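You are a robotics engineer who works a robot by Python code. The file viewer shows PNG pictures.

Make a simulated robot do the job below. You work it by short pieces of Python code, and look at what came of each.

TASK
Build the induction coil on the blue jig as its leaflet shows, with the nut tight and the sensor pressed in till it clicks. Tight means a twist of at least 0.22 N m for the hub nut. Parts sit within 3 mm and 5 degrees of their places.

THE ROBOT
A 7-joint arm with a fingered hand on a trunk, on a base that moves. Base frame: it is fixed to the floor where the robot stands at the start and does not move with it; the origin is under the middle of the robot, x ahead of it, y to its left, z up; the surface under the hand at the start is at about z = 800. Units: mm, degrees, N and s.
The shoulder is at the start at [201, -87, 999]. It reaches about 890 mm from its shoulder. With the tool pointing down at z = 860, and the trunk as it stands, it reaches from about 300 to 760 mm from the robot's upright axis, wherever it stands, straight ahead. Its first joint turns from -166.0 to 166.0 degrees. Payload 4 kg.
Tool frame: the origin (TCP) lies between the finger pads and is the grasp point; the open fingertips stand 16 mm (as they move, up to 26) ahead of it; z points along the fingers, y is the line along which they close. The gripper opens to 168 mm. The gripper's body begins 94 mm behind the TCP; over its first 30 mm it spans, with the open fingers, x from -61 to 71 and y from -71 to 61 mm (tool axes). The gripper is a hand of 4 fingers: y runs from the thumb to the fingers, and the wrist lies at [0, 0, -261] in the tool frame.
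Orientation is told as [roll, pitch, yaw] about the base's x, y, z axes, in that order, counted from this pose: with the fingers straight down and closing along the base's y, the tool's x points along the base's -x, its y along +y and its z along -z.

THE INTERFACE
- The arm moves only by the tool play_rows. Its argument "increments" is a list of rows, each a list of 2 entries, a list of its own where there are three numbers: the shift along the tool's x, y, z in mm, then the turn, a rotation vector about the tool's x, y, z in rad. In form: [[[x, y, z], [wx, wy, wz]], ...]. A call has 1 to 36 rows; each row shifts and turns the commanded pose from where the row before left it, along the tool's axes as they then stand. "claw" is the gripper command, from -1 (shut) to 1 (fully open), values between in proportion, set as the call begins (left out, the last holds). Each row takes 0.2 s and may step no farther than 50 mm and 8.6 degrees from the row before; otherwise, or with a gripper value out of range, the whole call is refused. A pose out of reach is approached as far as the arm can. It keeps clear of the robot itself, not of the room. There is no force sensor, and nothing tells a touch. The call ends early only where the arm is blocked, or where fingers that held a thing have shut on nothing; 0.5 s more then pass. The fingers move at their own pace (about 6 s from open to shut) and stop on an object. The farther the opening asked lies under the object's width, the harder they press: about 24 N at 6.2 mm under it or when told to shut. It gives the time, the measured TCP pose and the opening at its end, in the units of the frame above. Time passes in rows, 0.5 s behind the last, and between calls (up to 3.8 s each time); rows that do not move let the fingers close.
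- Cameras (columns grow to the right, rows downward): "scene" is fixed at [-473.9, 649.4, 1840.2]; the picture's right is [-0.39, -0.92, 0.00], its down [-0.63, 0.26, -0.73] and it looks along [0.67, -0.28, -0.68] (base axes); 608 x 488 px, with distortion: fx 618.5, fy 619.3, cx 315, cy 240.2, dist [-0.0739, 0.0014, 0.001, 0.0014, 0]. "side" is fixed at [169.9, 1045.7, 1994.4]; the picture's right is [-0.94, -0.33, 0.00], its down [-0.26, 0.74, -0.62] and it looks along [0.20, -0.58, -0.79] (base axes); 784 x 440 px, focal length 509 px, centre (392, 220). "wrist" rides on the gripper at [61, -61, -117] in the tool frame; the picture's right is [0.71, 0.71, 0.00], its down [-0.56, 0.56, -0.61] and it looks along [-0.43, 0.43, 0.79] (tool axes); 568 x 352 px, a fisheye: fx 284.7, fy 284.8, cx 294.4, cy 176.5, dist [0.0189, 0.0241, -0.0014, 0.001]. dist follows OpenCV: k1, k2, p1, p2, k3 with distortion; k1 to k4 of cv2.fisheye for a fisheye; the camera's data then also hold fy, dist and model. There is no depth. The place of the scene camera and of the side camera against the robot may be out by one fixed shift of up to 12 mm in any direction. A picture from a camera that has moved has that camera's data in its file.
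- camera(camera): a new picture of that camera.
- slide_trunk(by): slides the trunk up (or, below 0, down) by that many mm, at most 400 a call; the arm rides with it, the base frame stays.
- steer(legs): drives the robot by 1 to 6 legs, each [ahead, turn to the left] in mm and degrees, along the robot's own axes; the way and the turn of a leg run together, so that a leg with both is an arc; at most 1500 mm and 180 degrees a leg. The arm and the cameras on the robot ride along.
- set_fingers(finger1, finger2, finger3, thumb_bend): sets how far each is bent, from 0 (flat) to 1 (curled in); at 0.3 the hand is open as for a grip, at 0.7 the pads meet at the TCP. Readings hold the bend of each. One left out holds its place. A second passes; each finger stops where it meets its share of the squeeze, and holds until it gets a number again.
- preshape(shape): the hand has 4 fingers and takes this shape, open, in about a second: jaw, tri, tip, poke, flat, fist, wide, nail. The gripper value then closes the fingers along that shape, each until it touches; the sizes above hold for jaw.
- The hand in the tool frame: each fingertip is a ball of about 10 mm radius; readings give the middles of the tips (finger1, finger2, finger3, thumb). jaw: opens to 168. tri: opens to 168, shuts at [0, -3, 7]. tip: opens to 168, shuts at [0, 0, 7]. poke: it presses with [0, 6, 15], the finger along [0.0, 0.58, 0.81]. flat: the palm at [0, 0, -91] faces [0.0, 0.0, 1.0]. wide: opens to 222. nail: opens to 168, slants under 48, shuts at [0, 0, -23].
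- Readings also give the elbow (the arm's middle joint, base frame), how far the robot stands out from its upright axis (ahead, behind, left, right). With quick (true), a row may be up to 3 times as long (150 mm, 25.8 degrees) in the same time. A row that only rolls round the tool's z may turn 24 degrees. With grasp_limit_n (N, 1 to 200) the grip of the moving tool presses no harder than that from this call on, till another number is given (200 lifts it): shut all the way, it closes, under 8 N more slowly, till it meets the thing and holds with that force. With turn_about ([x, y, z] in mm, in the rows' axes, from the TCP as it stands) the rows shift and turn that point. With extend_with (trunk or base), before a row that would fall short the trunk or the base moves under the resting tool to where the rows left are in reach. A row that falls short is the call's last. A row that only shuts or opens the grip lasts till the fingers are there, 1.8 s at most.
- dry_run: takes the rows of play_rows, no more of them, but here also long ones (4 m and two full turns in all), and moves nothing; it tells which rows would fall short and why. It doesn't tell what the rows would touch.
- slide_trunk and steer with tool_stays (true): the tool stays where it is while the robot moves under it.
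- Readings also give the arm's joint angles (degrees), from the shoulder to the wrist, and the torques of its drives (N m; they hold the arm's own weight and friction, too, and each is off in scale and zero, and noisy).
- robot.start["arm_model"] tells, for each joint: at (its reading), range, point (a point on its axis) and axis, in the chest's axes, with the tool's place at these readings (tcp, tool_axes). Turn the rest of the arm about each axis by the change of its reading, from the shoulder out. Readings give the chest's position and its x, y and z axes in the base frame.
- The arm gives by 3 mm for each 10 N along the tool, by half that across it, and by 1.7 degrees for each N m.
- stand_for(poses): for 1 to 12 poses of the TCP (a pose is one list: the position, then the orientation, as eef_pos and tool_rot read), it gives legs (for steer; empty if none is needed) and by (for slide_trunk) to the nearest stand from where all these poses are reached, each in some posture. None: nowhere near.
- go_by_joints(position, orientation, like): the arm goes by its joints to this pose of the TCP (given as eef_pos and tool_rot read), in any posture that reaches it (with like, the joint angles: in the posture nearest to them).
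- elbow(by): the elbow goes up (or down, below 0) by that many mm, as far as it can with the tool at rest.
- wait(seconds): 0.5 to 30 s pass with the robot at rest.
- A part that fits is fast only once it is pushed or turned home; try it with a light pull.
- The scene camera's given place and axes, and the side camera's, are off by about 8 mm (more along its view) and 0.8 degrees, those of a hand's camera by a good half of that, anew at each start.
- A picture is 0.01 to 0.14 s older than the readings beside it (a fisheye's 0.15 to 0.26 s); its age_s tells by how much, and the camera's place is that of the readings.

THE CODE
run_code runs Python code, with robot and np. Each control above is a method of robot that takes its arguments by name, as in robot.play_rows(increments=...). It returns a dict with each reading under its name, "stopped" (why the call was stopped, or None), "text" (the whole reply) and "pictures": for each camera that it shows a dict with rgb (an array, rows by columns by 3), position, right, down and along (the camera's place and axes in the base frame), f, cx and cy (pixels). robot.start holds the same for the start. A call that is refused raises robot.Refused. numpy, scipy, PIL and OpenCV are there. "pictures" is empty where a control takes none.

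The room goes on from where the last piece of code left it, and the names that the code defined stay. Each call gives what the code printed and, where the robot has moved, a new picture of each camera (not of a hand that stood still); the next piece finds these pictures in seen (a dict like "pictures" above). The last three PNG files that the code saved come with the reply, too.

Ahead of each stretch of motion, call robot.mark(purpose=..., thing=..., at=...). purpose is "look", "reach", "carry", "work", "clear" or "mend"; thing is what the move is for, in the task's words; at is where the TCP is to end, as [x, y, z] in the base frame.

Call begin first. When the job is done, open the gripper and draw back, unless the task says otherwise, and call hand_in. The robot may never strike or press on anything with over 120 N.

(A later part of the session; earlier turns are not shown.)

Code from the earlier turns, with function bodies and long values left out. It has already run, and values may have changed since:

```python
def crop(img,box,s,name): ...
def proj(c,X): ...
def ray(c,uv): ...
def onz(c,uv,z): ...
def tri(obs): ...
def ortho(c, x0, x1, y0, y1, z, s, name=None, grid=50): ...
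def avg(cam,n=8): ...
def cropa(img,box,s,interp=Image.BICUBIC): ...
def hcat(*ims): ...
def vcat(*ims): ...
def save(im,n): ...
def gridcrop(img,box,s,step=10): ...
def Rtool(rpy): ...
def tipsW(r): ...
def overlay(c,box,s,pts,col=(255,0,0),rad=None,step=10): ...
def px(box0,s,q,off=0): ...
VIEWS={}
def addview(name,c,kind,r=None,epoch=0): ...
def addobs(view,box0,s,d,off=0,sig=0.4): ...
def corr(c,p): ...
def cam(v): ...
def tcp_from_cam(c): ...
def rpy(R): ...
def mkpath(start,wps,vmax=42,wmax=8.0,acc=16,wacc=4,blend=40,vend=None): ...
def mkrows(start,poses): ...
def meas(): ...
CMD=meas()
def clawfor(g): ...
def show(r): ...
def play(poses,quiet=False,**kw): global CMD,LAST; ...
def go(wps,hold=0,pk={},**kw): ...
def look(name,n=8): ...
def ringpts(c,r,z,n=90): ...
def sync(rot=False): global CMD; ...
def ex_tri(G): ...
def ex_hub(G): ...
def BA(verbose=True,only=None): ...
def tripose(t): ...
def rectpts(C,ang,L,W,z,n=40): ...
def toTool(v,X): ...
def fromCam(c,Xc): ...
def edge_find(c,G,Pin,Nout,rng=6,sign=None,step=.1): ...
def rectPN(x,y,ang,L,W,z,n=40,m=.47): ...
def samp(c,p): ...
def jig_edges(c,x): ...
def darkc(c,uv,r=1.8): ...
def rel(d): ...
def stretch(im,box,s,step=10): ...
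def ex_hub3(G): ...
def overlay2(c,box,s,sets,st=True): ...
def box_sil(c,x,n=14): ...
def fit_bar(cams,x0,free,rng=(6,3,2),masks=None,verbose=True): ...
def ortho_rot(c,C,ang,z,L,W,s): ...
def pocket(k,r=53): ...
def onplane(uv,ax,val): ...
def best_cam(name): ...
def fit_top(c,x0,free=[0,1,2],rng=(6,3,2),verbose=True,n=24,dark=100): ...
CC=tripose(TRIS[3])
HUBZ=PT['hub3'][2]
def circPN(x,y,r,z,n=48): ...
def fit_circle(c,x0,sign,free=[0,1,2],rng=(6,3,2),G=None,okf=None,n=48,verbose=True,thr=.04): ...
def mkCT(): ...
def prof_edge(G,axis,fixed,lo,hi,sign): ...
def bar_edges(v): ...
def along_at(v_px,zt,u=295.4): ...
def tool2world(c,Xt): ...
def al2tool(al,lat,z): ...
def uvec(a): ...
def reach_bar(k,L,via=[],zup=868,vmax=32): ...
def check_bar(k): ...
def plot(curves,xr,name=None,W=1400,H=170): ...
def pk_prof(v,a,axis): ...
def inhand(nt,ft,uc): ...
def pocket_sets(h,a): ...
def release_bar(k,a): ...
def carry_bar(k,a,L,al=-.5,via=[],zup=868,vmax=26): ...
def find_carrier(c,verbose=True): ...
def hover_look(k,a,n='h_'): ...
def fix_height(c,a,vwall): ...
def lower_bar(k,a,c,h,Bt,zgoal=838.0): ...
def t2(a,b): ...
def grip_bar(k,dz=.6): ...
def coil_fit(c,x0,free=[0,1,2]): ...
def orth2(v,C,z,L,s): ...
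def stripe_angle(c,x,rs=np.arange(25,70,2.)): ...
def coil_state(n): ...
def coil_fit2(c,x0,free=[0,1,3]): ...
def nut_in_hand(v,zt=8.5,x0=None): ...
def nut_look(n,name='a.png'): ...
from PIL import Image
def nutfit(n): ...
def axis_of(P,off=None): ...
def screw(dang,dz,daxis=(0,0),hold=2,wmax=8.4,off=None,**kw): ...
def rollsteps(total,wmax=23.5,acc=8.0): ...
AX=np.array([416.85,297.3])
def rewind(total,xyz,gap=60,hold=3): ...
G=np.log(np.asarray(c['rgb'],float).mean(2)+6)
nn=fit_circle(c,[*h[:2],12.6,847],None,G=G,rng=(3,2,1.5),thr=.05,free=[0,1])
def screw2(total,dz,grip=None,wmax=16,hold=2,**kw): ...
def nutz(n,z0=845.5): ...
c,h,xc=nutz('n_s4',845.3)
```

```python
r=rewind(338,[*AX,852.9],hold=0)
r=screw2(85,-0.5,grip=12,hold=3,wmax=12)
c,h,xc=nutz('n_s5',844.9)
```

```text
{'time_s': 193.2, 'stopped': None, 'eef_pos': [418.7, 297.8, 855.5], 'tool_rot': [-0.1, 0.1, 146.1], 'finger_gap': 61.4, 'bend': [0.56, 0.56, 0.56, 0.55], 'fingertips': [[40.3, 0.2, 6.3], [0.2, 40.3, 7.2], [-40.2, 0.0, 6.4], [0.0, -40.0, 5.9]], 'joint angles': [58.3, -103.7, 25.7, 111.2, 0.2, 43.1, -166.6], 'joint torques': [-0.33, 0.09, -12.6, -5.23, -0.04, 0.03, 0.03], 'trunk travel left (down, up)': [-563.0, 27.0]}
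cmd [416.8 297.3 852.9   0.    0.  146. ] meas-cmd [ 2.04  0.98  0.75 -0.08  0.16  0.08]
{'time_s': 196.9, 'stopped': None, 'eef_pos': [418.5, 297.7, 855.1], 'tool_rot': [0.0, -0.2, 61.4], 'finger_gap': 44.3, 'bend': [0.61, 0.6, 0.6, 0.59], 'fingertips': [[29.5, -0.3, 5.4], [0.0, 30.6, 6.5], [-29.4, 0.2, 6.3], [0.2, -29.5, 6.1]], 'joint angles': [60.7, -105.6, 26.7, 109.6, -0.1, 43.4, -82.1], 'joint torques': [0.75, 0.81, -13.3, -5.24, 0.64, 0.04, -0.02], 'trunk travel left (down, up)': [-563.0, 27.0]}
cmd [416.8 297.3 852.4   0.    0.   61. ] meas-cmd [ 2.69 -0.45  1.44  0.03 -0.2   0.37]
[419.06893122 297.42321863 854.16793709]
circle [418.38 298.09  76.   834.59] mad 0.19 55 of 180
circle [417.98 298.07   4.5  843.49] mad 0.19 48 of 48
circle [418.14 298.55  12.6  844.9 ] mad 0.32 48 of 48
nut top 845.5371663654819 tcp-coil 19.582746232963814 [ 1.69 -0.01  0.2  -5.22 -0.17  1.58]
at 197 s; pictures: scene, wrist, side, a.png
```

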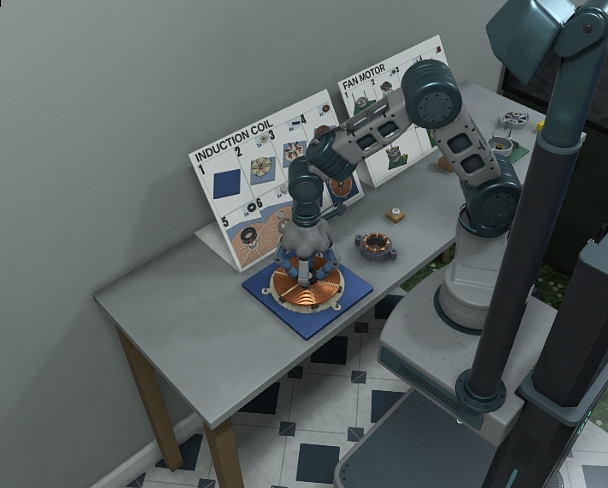

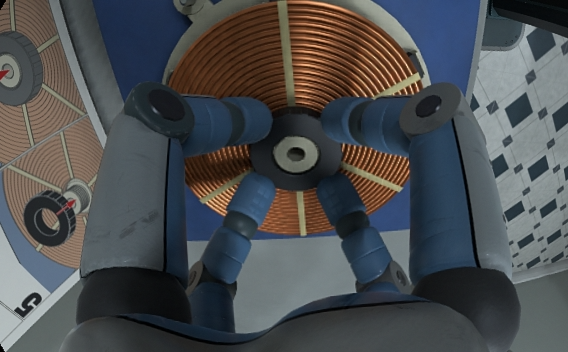

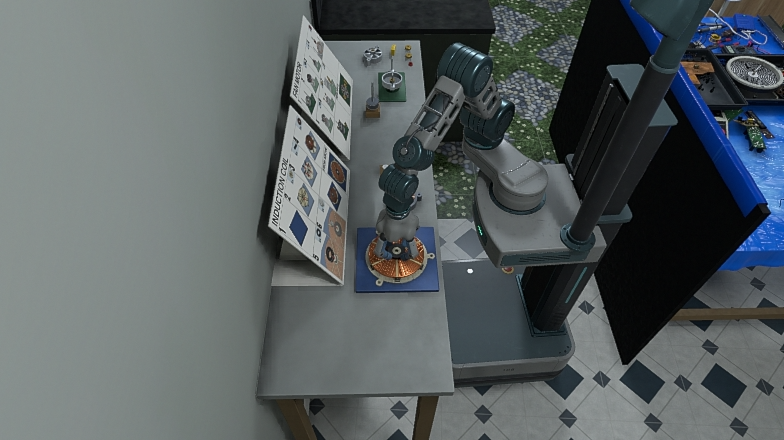

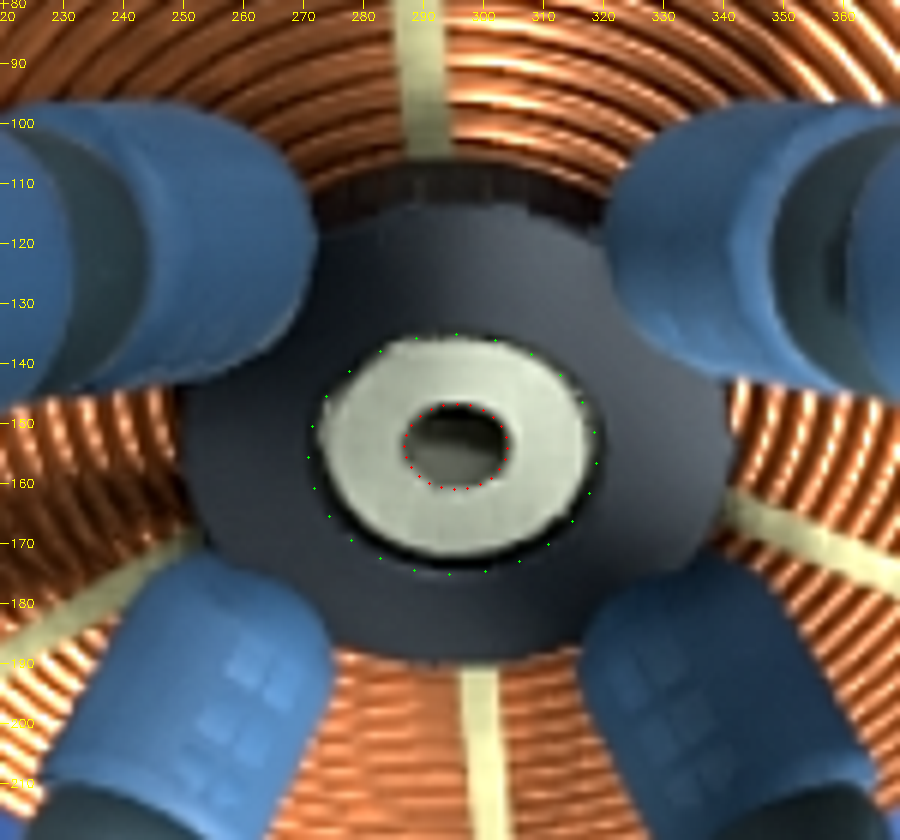

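```python
def ribs(names,box=(245,98,345,200),s=6):
    ims=[]
    for n in names:
        a=np.asarray(VIEWS[n]['c']['rgb'],float)[box[1]:box[3],box[0]:box[2]]
        a=np.clip((np.log(a+4)-np.log(10))/(np.log(130)-np.log(10)),0,1)*255
        ims.append(Image.fromarray(a.astype(np.uint8)).resize(((box[2]-box[0])*s,(box[3]-box[1])*s),Image.BICUBIC))
    W=Image.new('RGB',(sum(i.width for i in ims),ims[0].height));x=0
    for i in ims:W.paste(i,(x,0));x+=i.width
    return W
look('n_s5',16)
ribs(['n_s3','n_s4','n_s5']).save('a.png')
```

```text
at 197 s; pictures: a.png
```

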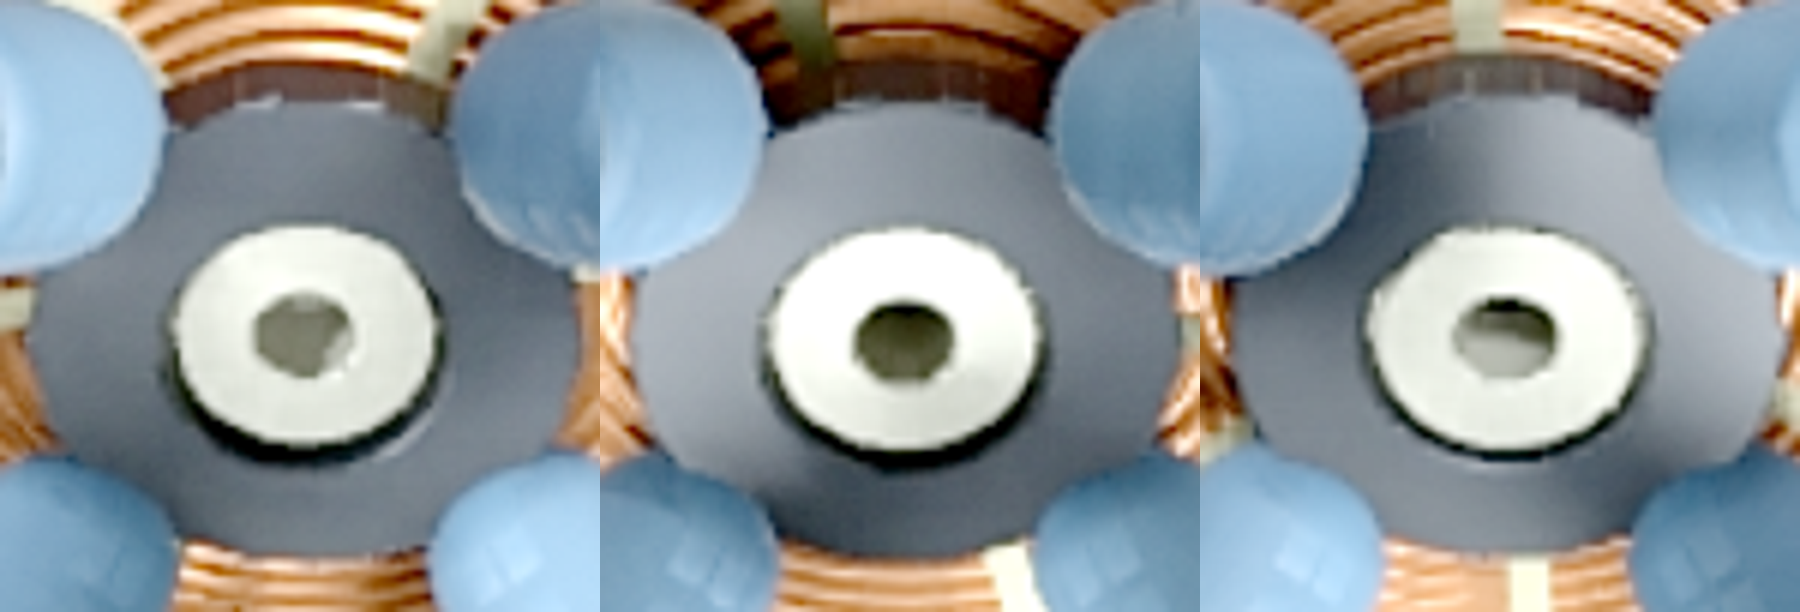

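```python
r=screw2(100,-0.4,hold=2,wmax=12)
c,h,xc=nutz('n_s6',844.5)
ribs(['n_s5','n_s6']).save('b.png')
```

```text
{'time_s': 199.8, 'stopped': None, 'eef_pos': [417.4, 297.3, 852.9], 'tool_rot': [0.2, 0.1, -38.8], 'finger_gap': 43.8, 'bend': [0.6, 0.61, 0.61, 0.59], 'fingertips': [[29.5, -0.3, 5.4], [0.9, 28.5, 6.4], [-29.4, 0.2, 6.3], [0.2, -29.5, 6.1]], 'joint angles': [64.5, -109.1, 28.6, 106.5, 0.1, 44.7, 17.6], 'joint torques': [-0.02, -0.35, -13.56, -5.14, -0.09, 0.01, -0.05], 'trunk travel left (down, up)': [-563.0, 27.0]}
cmd [416.8 297.3 852.    0.    0.  -39. ] meas-cmd [2.67 0.92 1.19 0.1  0.11 0.2 ]
[418.50994749 297.90877491 852.74657629]
circle [418.82 299.45  76.   832.33] mad 0.11 50 of 180
circle [418.27 298.66   4.5  843.49] mad 0.19 48 of 48
circle [418.59 298.45  12.6  844.5 ] mad 0.22 48 of 48
nut top 844.9658903657835 tcp-coil 20.418431759465193 [-4.16  2.47 -0.19  0.26 -0.19 -6.25]
at 200 s; pictures: scene, wrist, side, a.png, b.png
```

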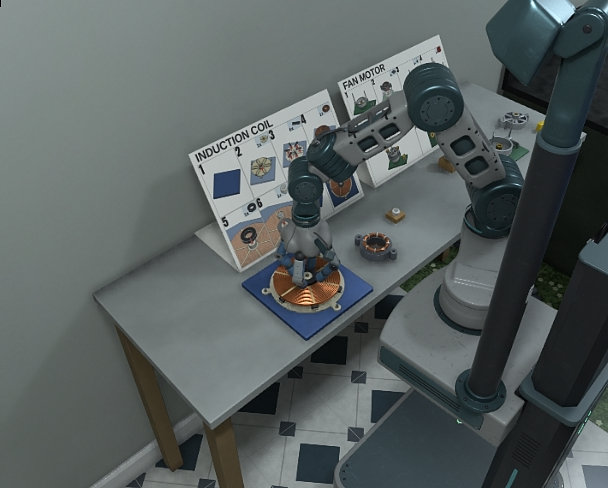

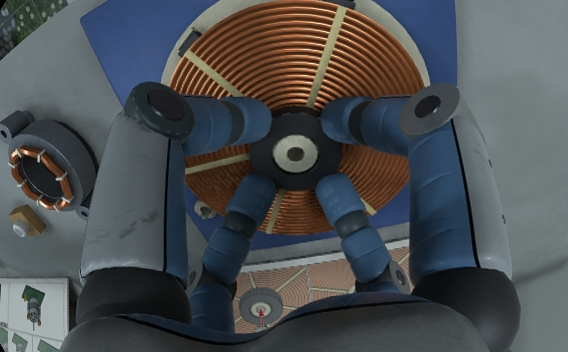

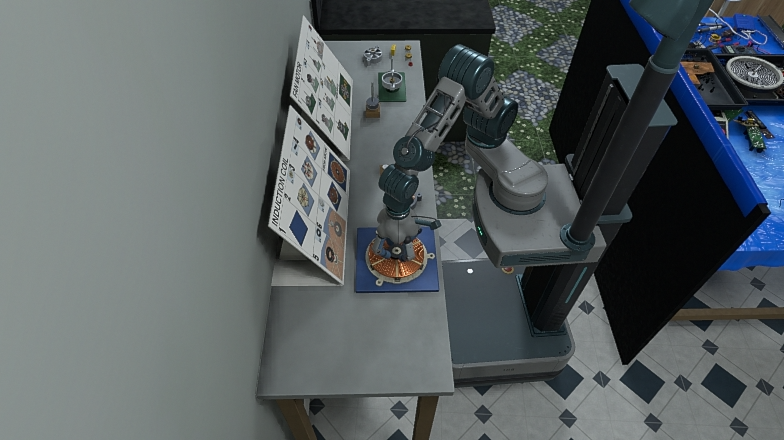

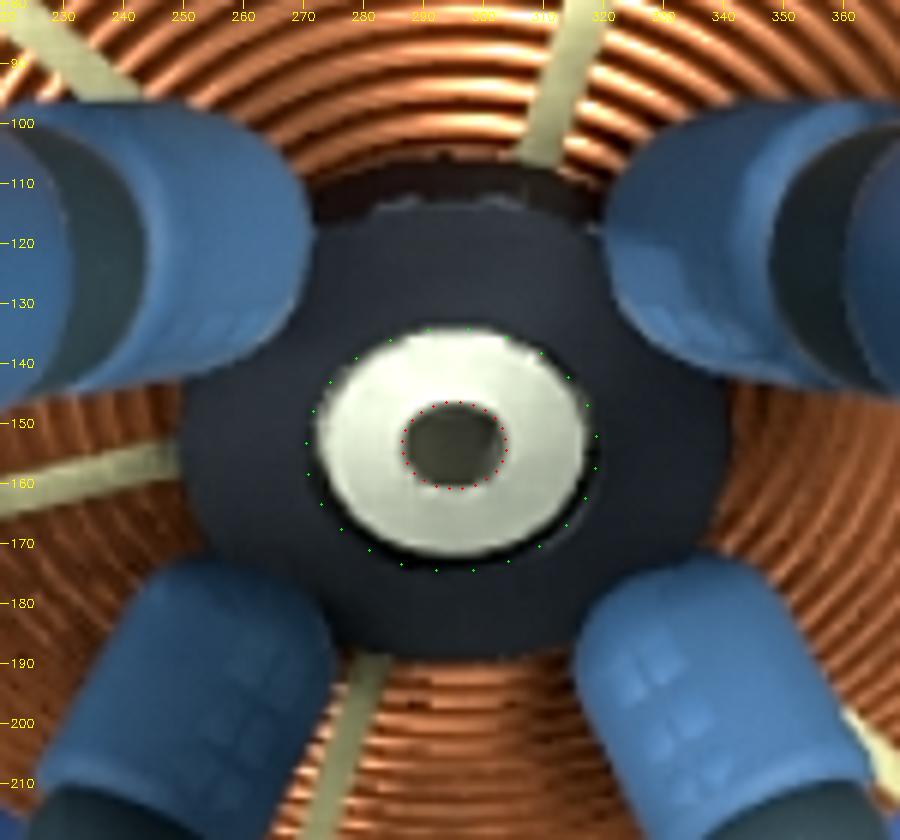

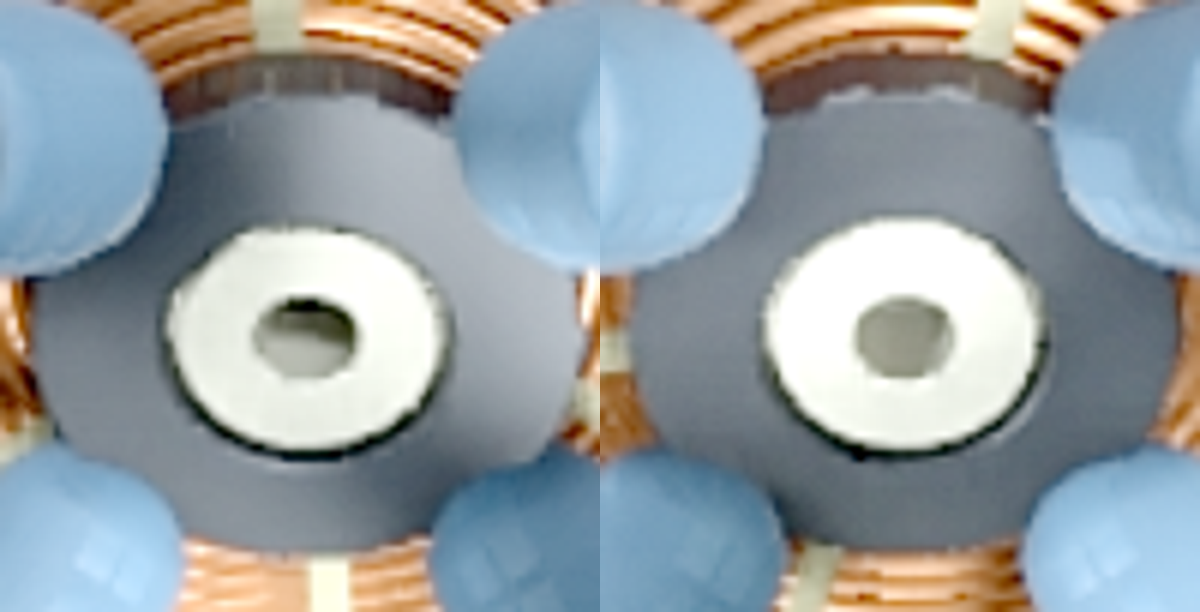

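```python
for i in range(2):
    r=screw2(75,-0.25,hold=1,wmax=12)
    if abs(r['joint torques'][6]+0.03)>0.1: break
c,h,xc=nutz('n_s7',844.0)
ribs(['n_s5','n_s6','n_s7']).save('b.png')
```

```text
{'time_s': 202.2, 'stopped': None, 'eef_pos': [417.3, 297.0, 852.5], 'tool_rot': [0.3, 0.0, -114.0], 'finger_gap': 43.8, 'bend': [0.6, 0.61, 0.61, 0.59], 'fingertips': [[29.5, -0.3, 5.4], [0.9, 28.5, 6.4], [-29.4, 0.2, 6.3], [0.2, -29.5, 6.1]], 'joint angles': [71.7, -115.3, 32.0, 100.8, 0.4, 47.2, 91.6], 'joint torques': [0.1, -0.33, -15.06, -5.29, -0.02, -0.07, -0.05], 'trunk travel left (down, up)': [-563.0, 27.0]}
cmd [ 416.8  297.3  851.8    0.     0.  -114. ] meas-cmd [ 2.19  0.71  1.97  0.17  0.05 -0.02]
{'time_s': 204.5, 'stopped': None, 'eef_pos': [417.0, 296.9, 852.4], 'tool_rot': [0.2, 0.1, 171.2], 'finger_gap': 43.9, 'bend': [0.61, 0.61, 0.6, 0.59], 'fingertips': [[29.5, -0.3, 5.4], [0.9, 28.5, 6.4], [-29.4, 0.2, 6.3], [0.2, -29.5, 6.1]], 'joint angles': [75.9, -118.7, 34.0, 97.3, 0.3, 48.8, 165.6], 'joint torques': [0.13, -0.2, -16.37, -5.95, 0.06, -0.16, -0.07], 'trunk travel left (down, up)': [-563.0, 27.0]}
cmd [ 416.8  297.3  851.5    0.     0.  -189. ] meas-cmd [ 1.12 -0.91  1.69  0.11  0.21  0.19]
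[417.53581684 296.79368707 852.49297598]
circle [418.53 296.48  76.   833.09] mad 0.20 55 of 180
circle [417.7  296.08   4.5  843.49] mad 0.20 48 of 48
circle [418.14 297.11  12.6  844.  ] mad 0.13 43 of 48
nut top 842.521264635175 tcp-coil 19.402133110367572 [ 0.27  4.29  4.26  6.61  0.27 -0.07]
at 205 s; pictures: scene, wrist, side, a.png, b.png
```

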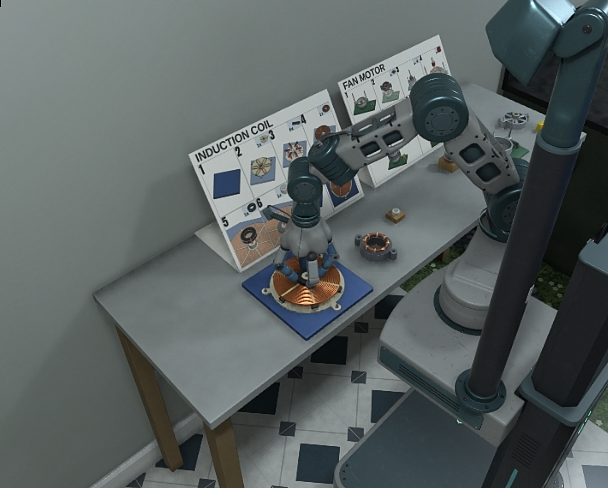

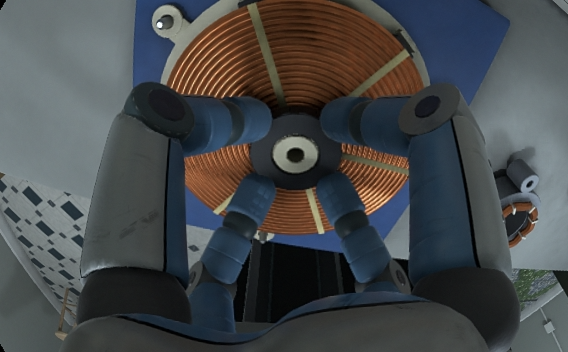

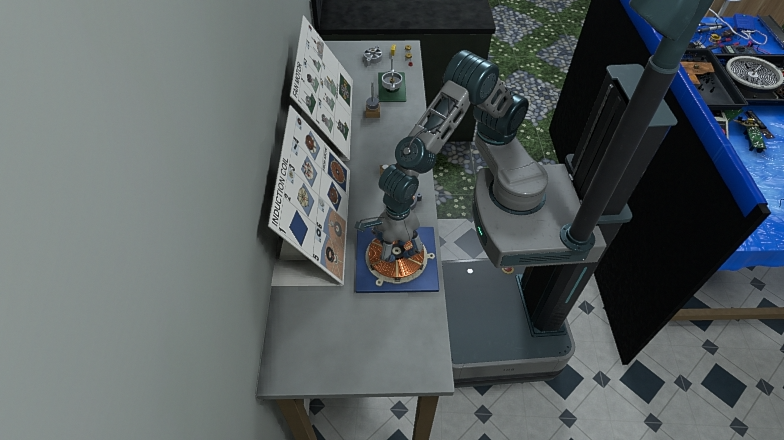

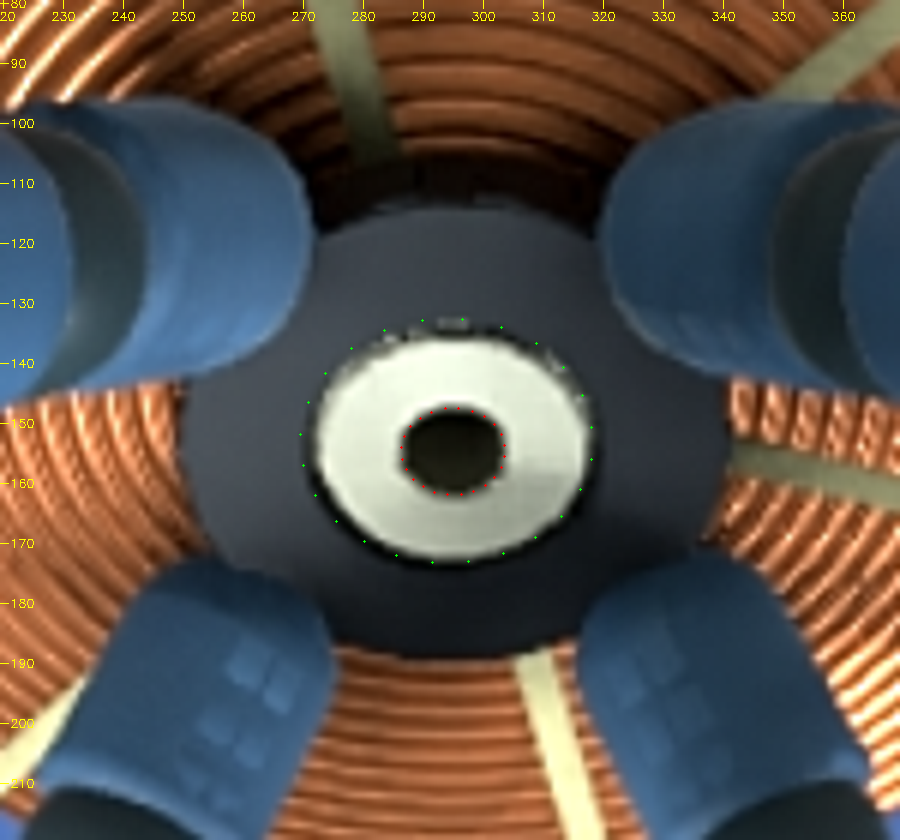

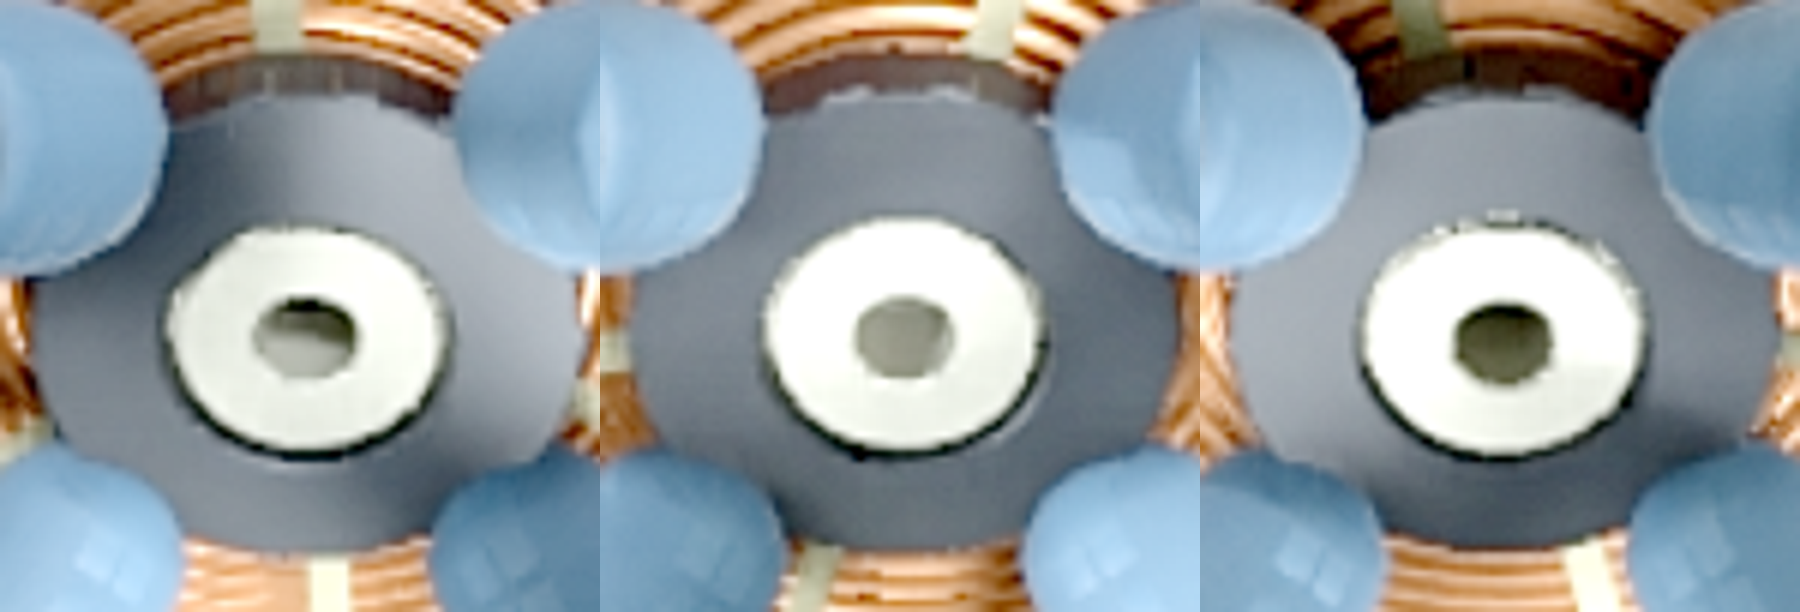

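```python
r=rewind(270,[*AX,852.2],hold=0)
r=screw2(45,-0.25,grip=16,hold=3,wmax=12)
c,h,xc=nutz('n_s8',843.5)
ribs(['n_s7','n_s8']).save('b.png')
```

```text
{'time_s': 208.7, 'stopped': None, 'eef_pos': [417.6, 297.4, 853.1], 'tool_rot': [0.1, -0.1, 81.4], 'finger_gap': 60.6, 'bend': [0.56, 0.56, 0.56, 0.55], 'fingertips': [[38.9, 0.9, 7.3], [0.0, 40.7, 7.4], [-38.8, 0.2, 7.1], [0.3, -38.9, 6.4]], 'joint angles': [61.3, -106.1, 27.1, 109.0, -0.2, 43.9, -102.1], 'joint torques': [-0.17, 0.16, -13.12, -5.34, -0.05, 0.1, -0.01], 'trunk travel left (down, up)': [-563.0, 27.0]}
cmd [416.8 297.3 852.2   0.    0.   81. ] meas-cmd [ 2.36 -0.69  0.21  0.02  0.    0.21]
{'time_s': 211.6, 'stopped': None, 'eef_pos': [419.0, 297.2, 857.3], 'tool_rot': [0.3, -0.1, 36.0], 'finger_gap': 40.8, 'bend': [0.64, 0.64, 0.65, 0.61], 'fingertips': [[24.0, 0.3, 4.2], [-0.3, 22.6, 4.0], [-22.3, 0.8, 4.1], [0.2, -24.2, 3.3]], 'joint angles': [61.5, -106.3, 26.6, 108.9, -0.2, 44.2, -56.9], 'joint torques': [-0.23, -0.33, -9.54, -3.28, -0.1, 0.25, -0.02], 'trunk travel left (down, up)': [-563.0, 27.0]}
cmd [416.8 297.3 852.    0.    0.   36. ] meas-cmd [ 2.24 -0.99  5.35  0.31 -0.15  0.05]
[419.09749777 296.90673902 856.99813869]
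circle [418.32 297.31  76.   833.28] mad 0.22 59 of 180
circle [417.79 296.97   4.5  843.49] mad 0.10 48 of 48
circle [416.95 296.58  12.6  843.5 ] mad 0.32 41 of 48
nut top 842.7135450121702 tcp-coil 23.71348702771479 [ 5.72 -6.62 -5.82 -0.46 -0.28 -3.17]
at 212 s; pictures: scene, wrist, side, a.png, b.png
```

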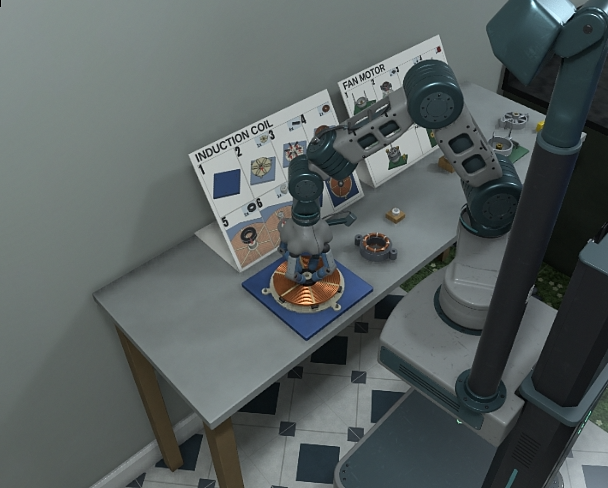

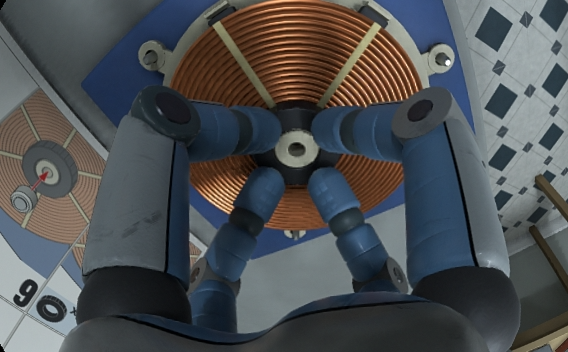

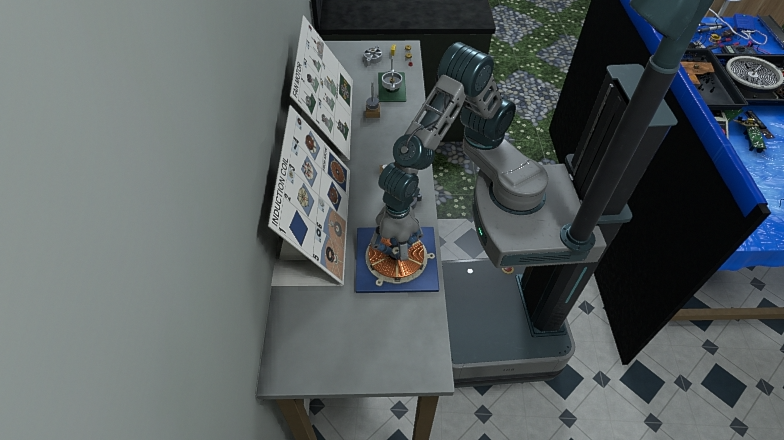

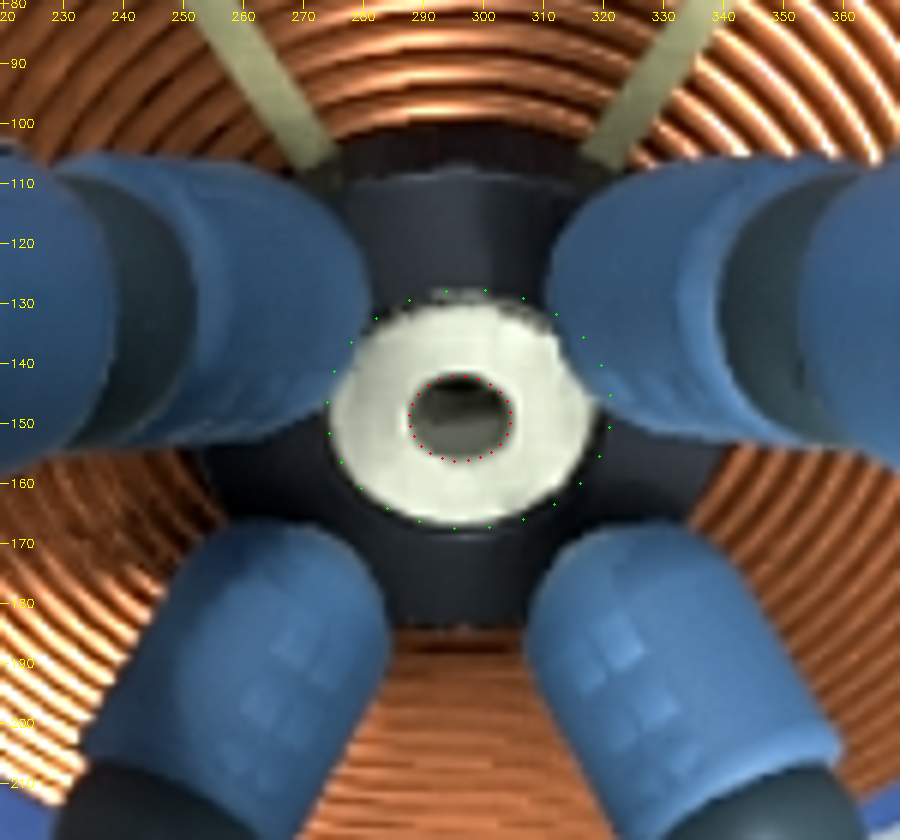

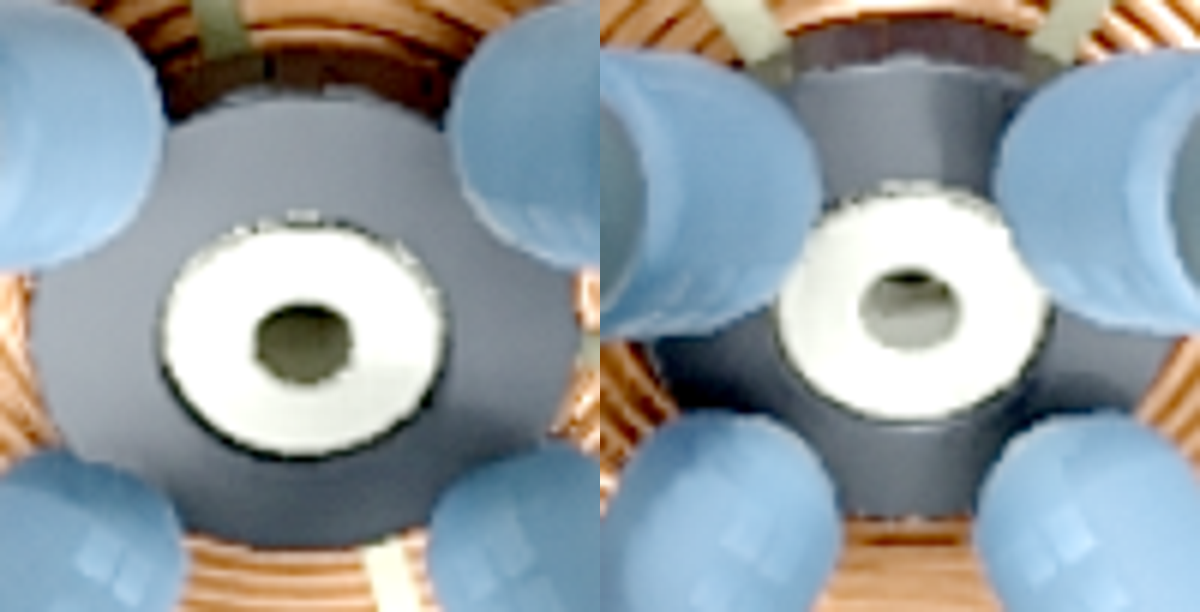

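```python
r=screw2(36,-1.0,hold=2,wmax=8)
c,h,xc=nutz('n_s9',843.3)
ribs(['n_s8','n_s9']).save('b.png')
```

```text
{'time_s': 213.1, 'stopped': None, 'eef_pos': [419.5, 296.9, 857.1], 'tool_rot': [0.4, -0.2, 0.3], 'finger_gap': 40.8, 'bend': [0.64, 0.64, 0.65, 0.61], 'fingertips': [[24.0, 0.3, 4.2], [-0.3, 22.6, 4.0], [-22.3, 0.8, 4.1], [0.2, -24.2, 3.3]], 'joint angles': [64.2, -108.7, 28.0, 106.6, -0.1, 45.1, -21.6], 'joint torques': [-1.02, -0.47, -9.79, -4.23, -0.25, -0.57, -0.01], 'trunk travel left (down, up)': [-563.0, 27.0]}
cmd [416.8 297.3 851.    0.    0.   -0. ] meas-cmd [2.91 0.21 4.55 0.27 0.09 0.34]
[419.68199222 297.35604478 856.00051423]
circle [418.91 298.11  76.   832.38] mad 0.26 62 of 180
circle [418.17 297.65   4.5  843.49] mad 0.10 48 of 48
circle [417.35 297.69  12.6  843.3 ] mad 0.18 38 of 48
nut top 842.4568652530922 tcp-coil 23.623378092085318 [-0.33 -0.8  -1.21 -1.05  3.53 -0.22]
at 213 s; pictures: scene, wrist, side, a.png, b.png
```

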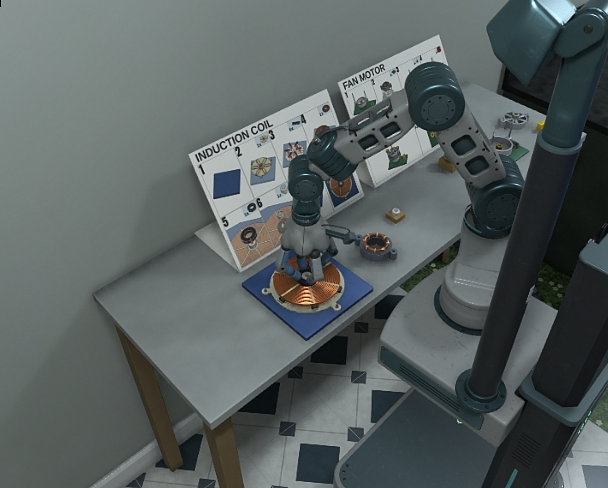

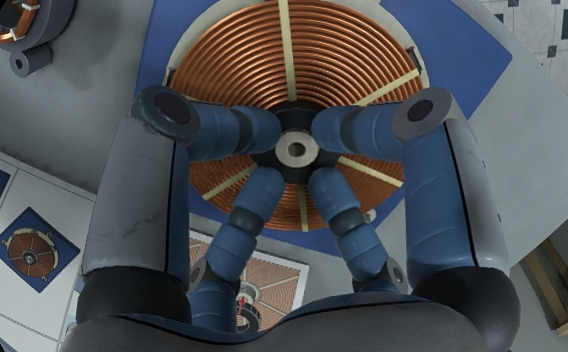

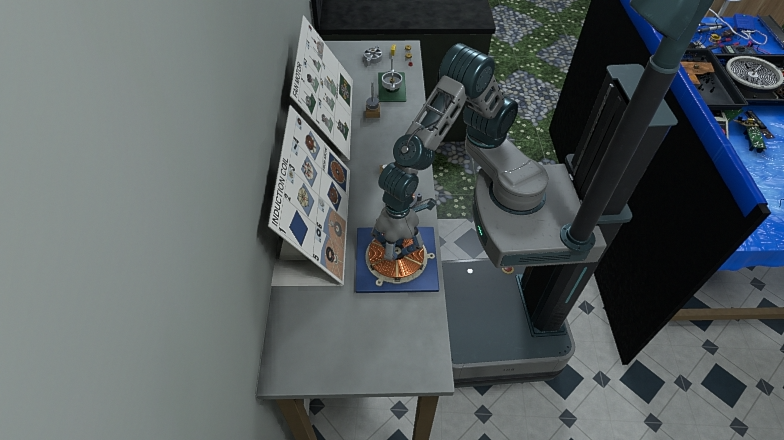

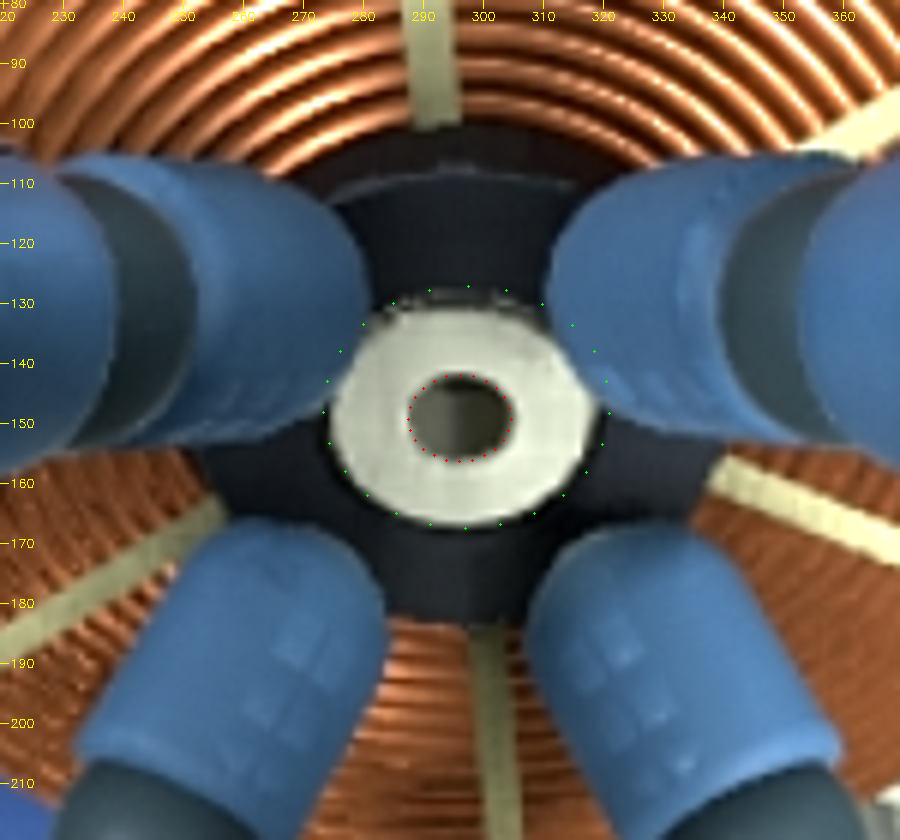

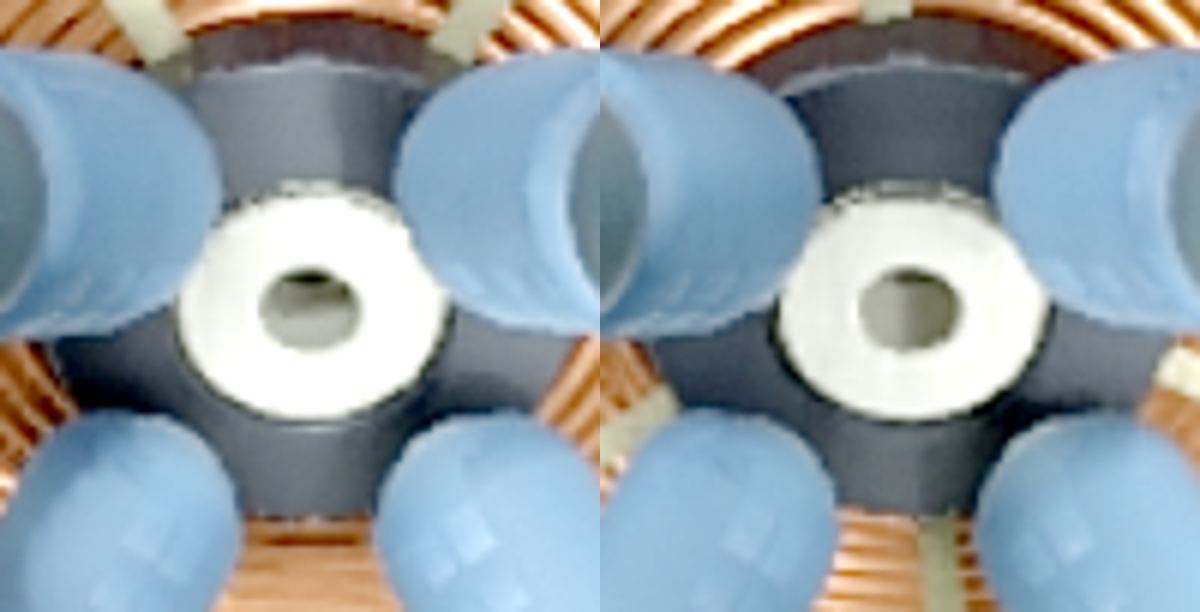

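```python
for i in range(2):
    r=screw2(40,-0.2,hold=1,wmax=8)
    if abs(r['joint torques'][6]+0.03)>0.08: break
c,h,xc=nutz('n_s10',843.0)
ribs(['n_s9','n_s10']).save('b.png')
```

```text
{'time_s': 214.7, 'stopped': None, 'eef_pos': [419.2, 297.0, 857.0], 'tool_rot': [0.5, -0.1, -39.0], 'finger_gap': 40.8, 'bend': [0.64, 0.65, 0.64, 0.61], 'fingertips': [[24.0, 0.3, 4.2], [-0.1, 22.4, 4.4], [-23.7, 0.3, 3.8], [0.2, -24.2, 3.3]], 'joint angles': [64.5, -109.3, 28.1, 106.5, 0.3, 45.0, 17.7], 'joint torques': [-0.53, 0.17, -9.57, -3.74, 0.12, -0.22, 0.56], 'trunk travel left (down, up)': [-563.0, 27.0]}
cmd [416.8 297.3 850.8   0.    0.  -40. ] meas-cmd [ 2.2   0.78  5.7   0.46 -0.05  1.06]
[419.17521694 297.69062746 856.42275222]
circle [419.47 299.71  76.   832.57] mad 0.27 57 of 180
circle [418.61 298.62   4.5  843.49] mad 0.15 48 of 48
circle [418.26 298.68  12.6  843.  ] mad 0.31 38 of 48
nut top 842.4761639565933 tcp-coil 23.854613977241343 [-6.23 -6.48 -4.92 -5.02 -5.81 -5.53]
at 215 s; pictures: scene, wrist, side, a.png, b.png
```

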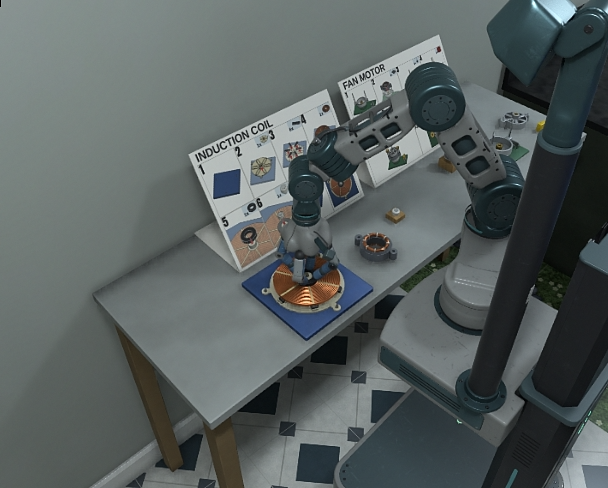

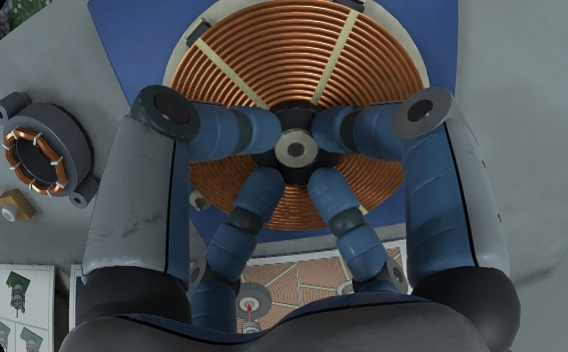

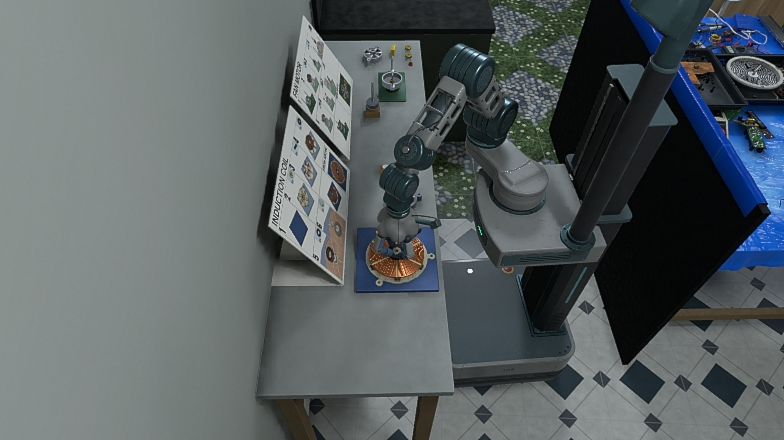

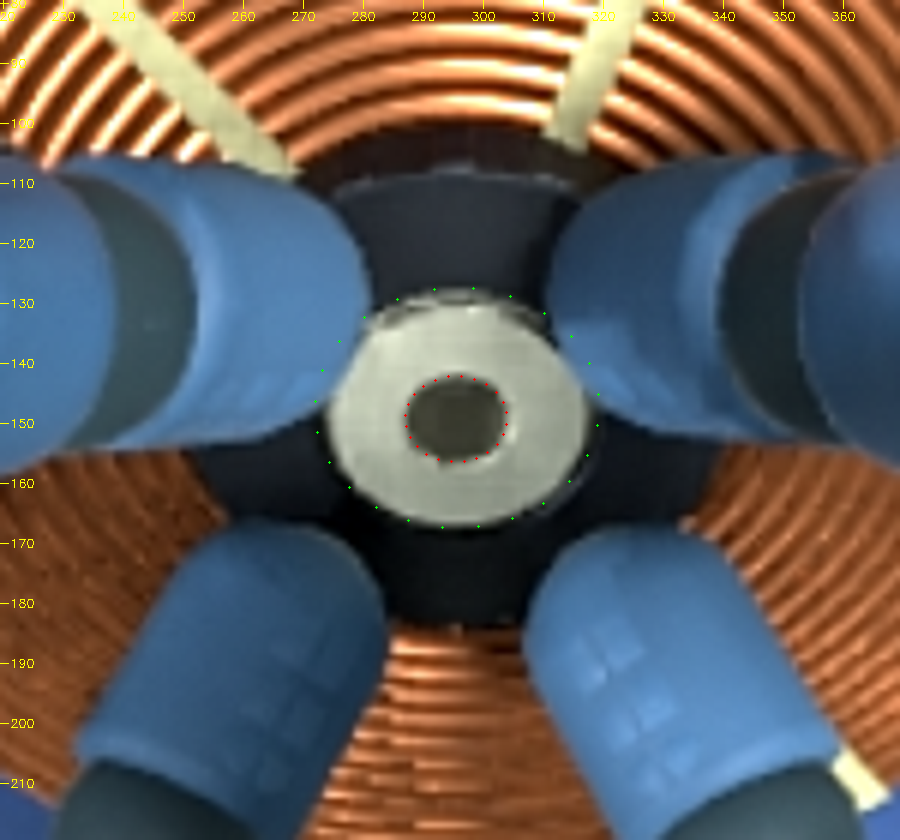

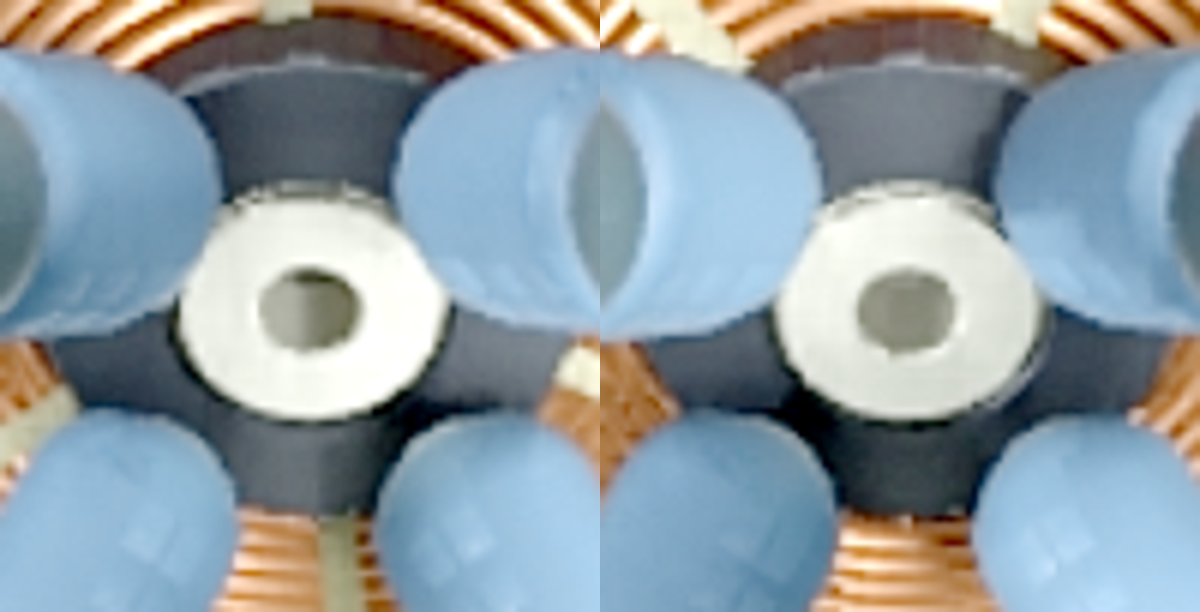

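```python
import cv2
def topview(c,cen,z,R=125,s=4):
    g=np.arange(-R,R,1/s);X,Y=np.meshgrid(g,g)
    P=np.stack([cen[0]-Y,cen[1]-X,np.full(X.shape,z)],-1).reshape(-1,3)
    uv=proj(c,P).reshape(*X.shape,2).astype(np.float32)
    return cv2.remap(np.asarray(c['rgb'],np.float32),uv[...,0],uv[...,1],cv2.INTER_CUBIC)
ims=[]
for n in ['n_s6','n_s10']:
    cc=best_cam(n);x=coil_fit2(cc,[*CC[:2],76,833],[0,1,3]);print(stripe_angle(cc,x,np.arange(45,70,2.)))
    ims.append(np.clip(topview(cc,x,x[3],s=3.6),0,255))
Image.fromarray((255*(np.hstack(ims)/255)**.75).astype(np.uint8)).save('a.png')
W=np.vstack([np.asarray(VIEWS[n]['c']['rgb'])[0:260,130:470] for n in['n_s6','n_s10']])
Image.fromarray(np.clip(W,0,255).astype(np.uint8)).resize((340*3,520*3),Image.LANCZOS).save('b.png')
```

```text
circle [418.82 299.45  76.   832.33] mad 0.11 50 of 180
[-4.16  2.47 -0.19  0.26 -0.19 -6.25]
circle [419.47 299.71  76.   832.57] mad 0.27 57 of 180
[-6.23 -6.48 -4.92 -5.02 -5.81 -5.53]
at 215 s; pictures: a.png, b.png
```

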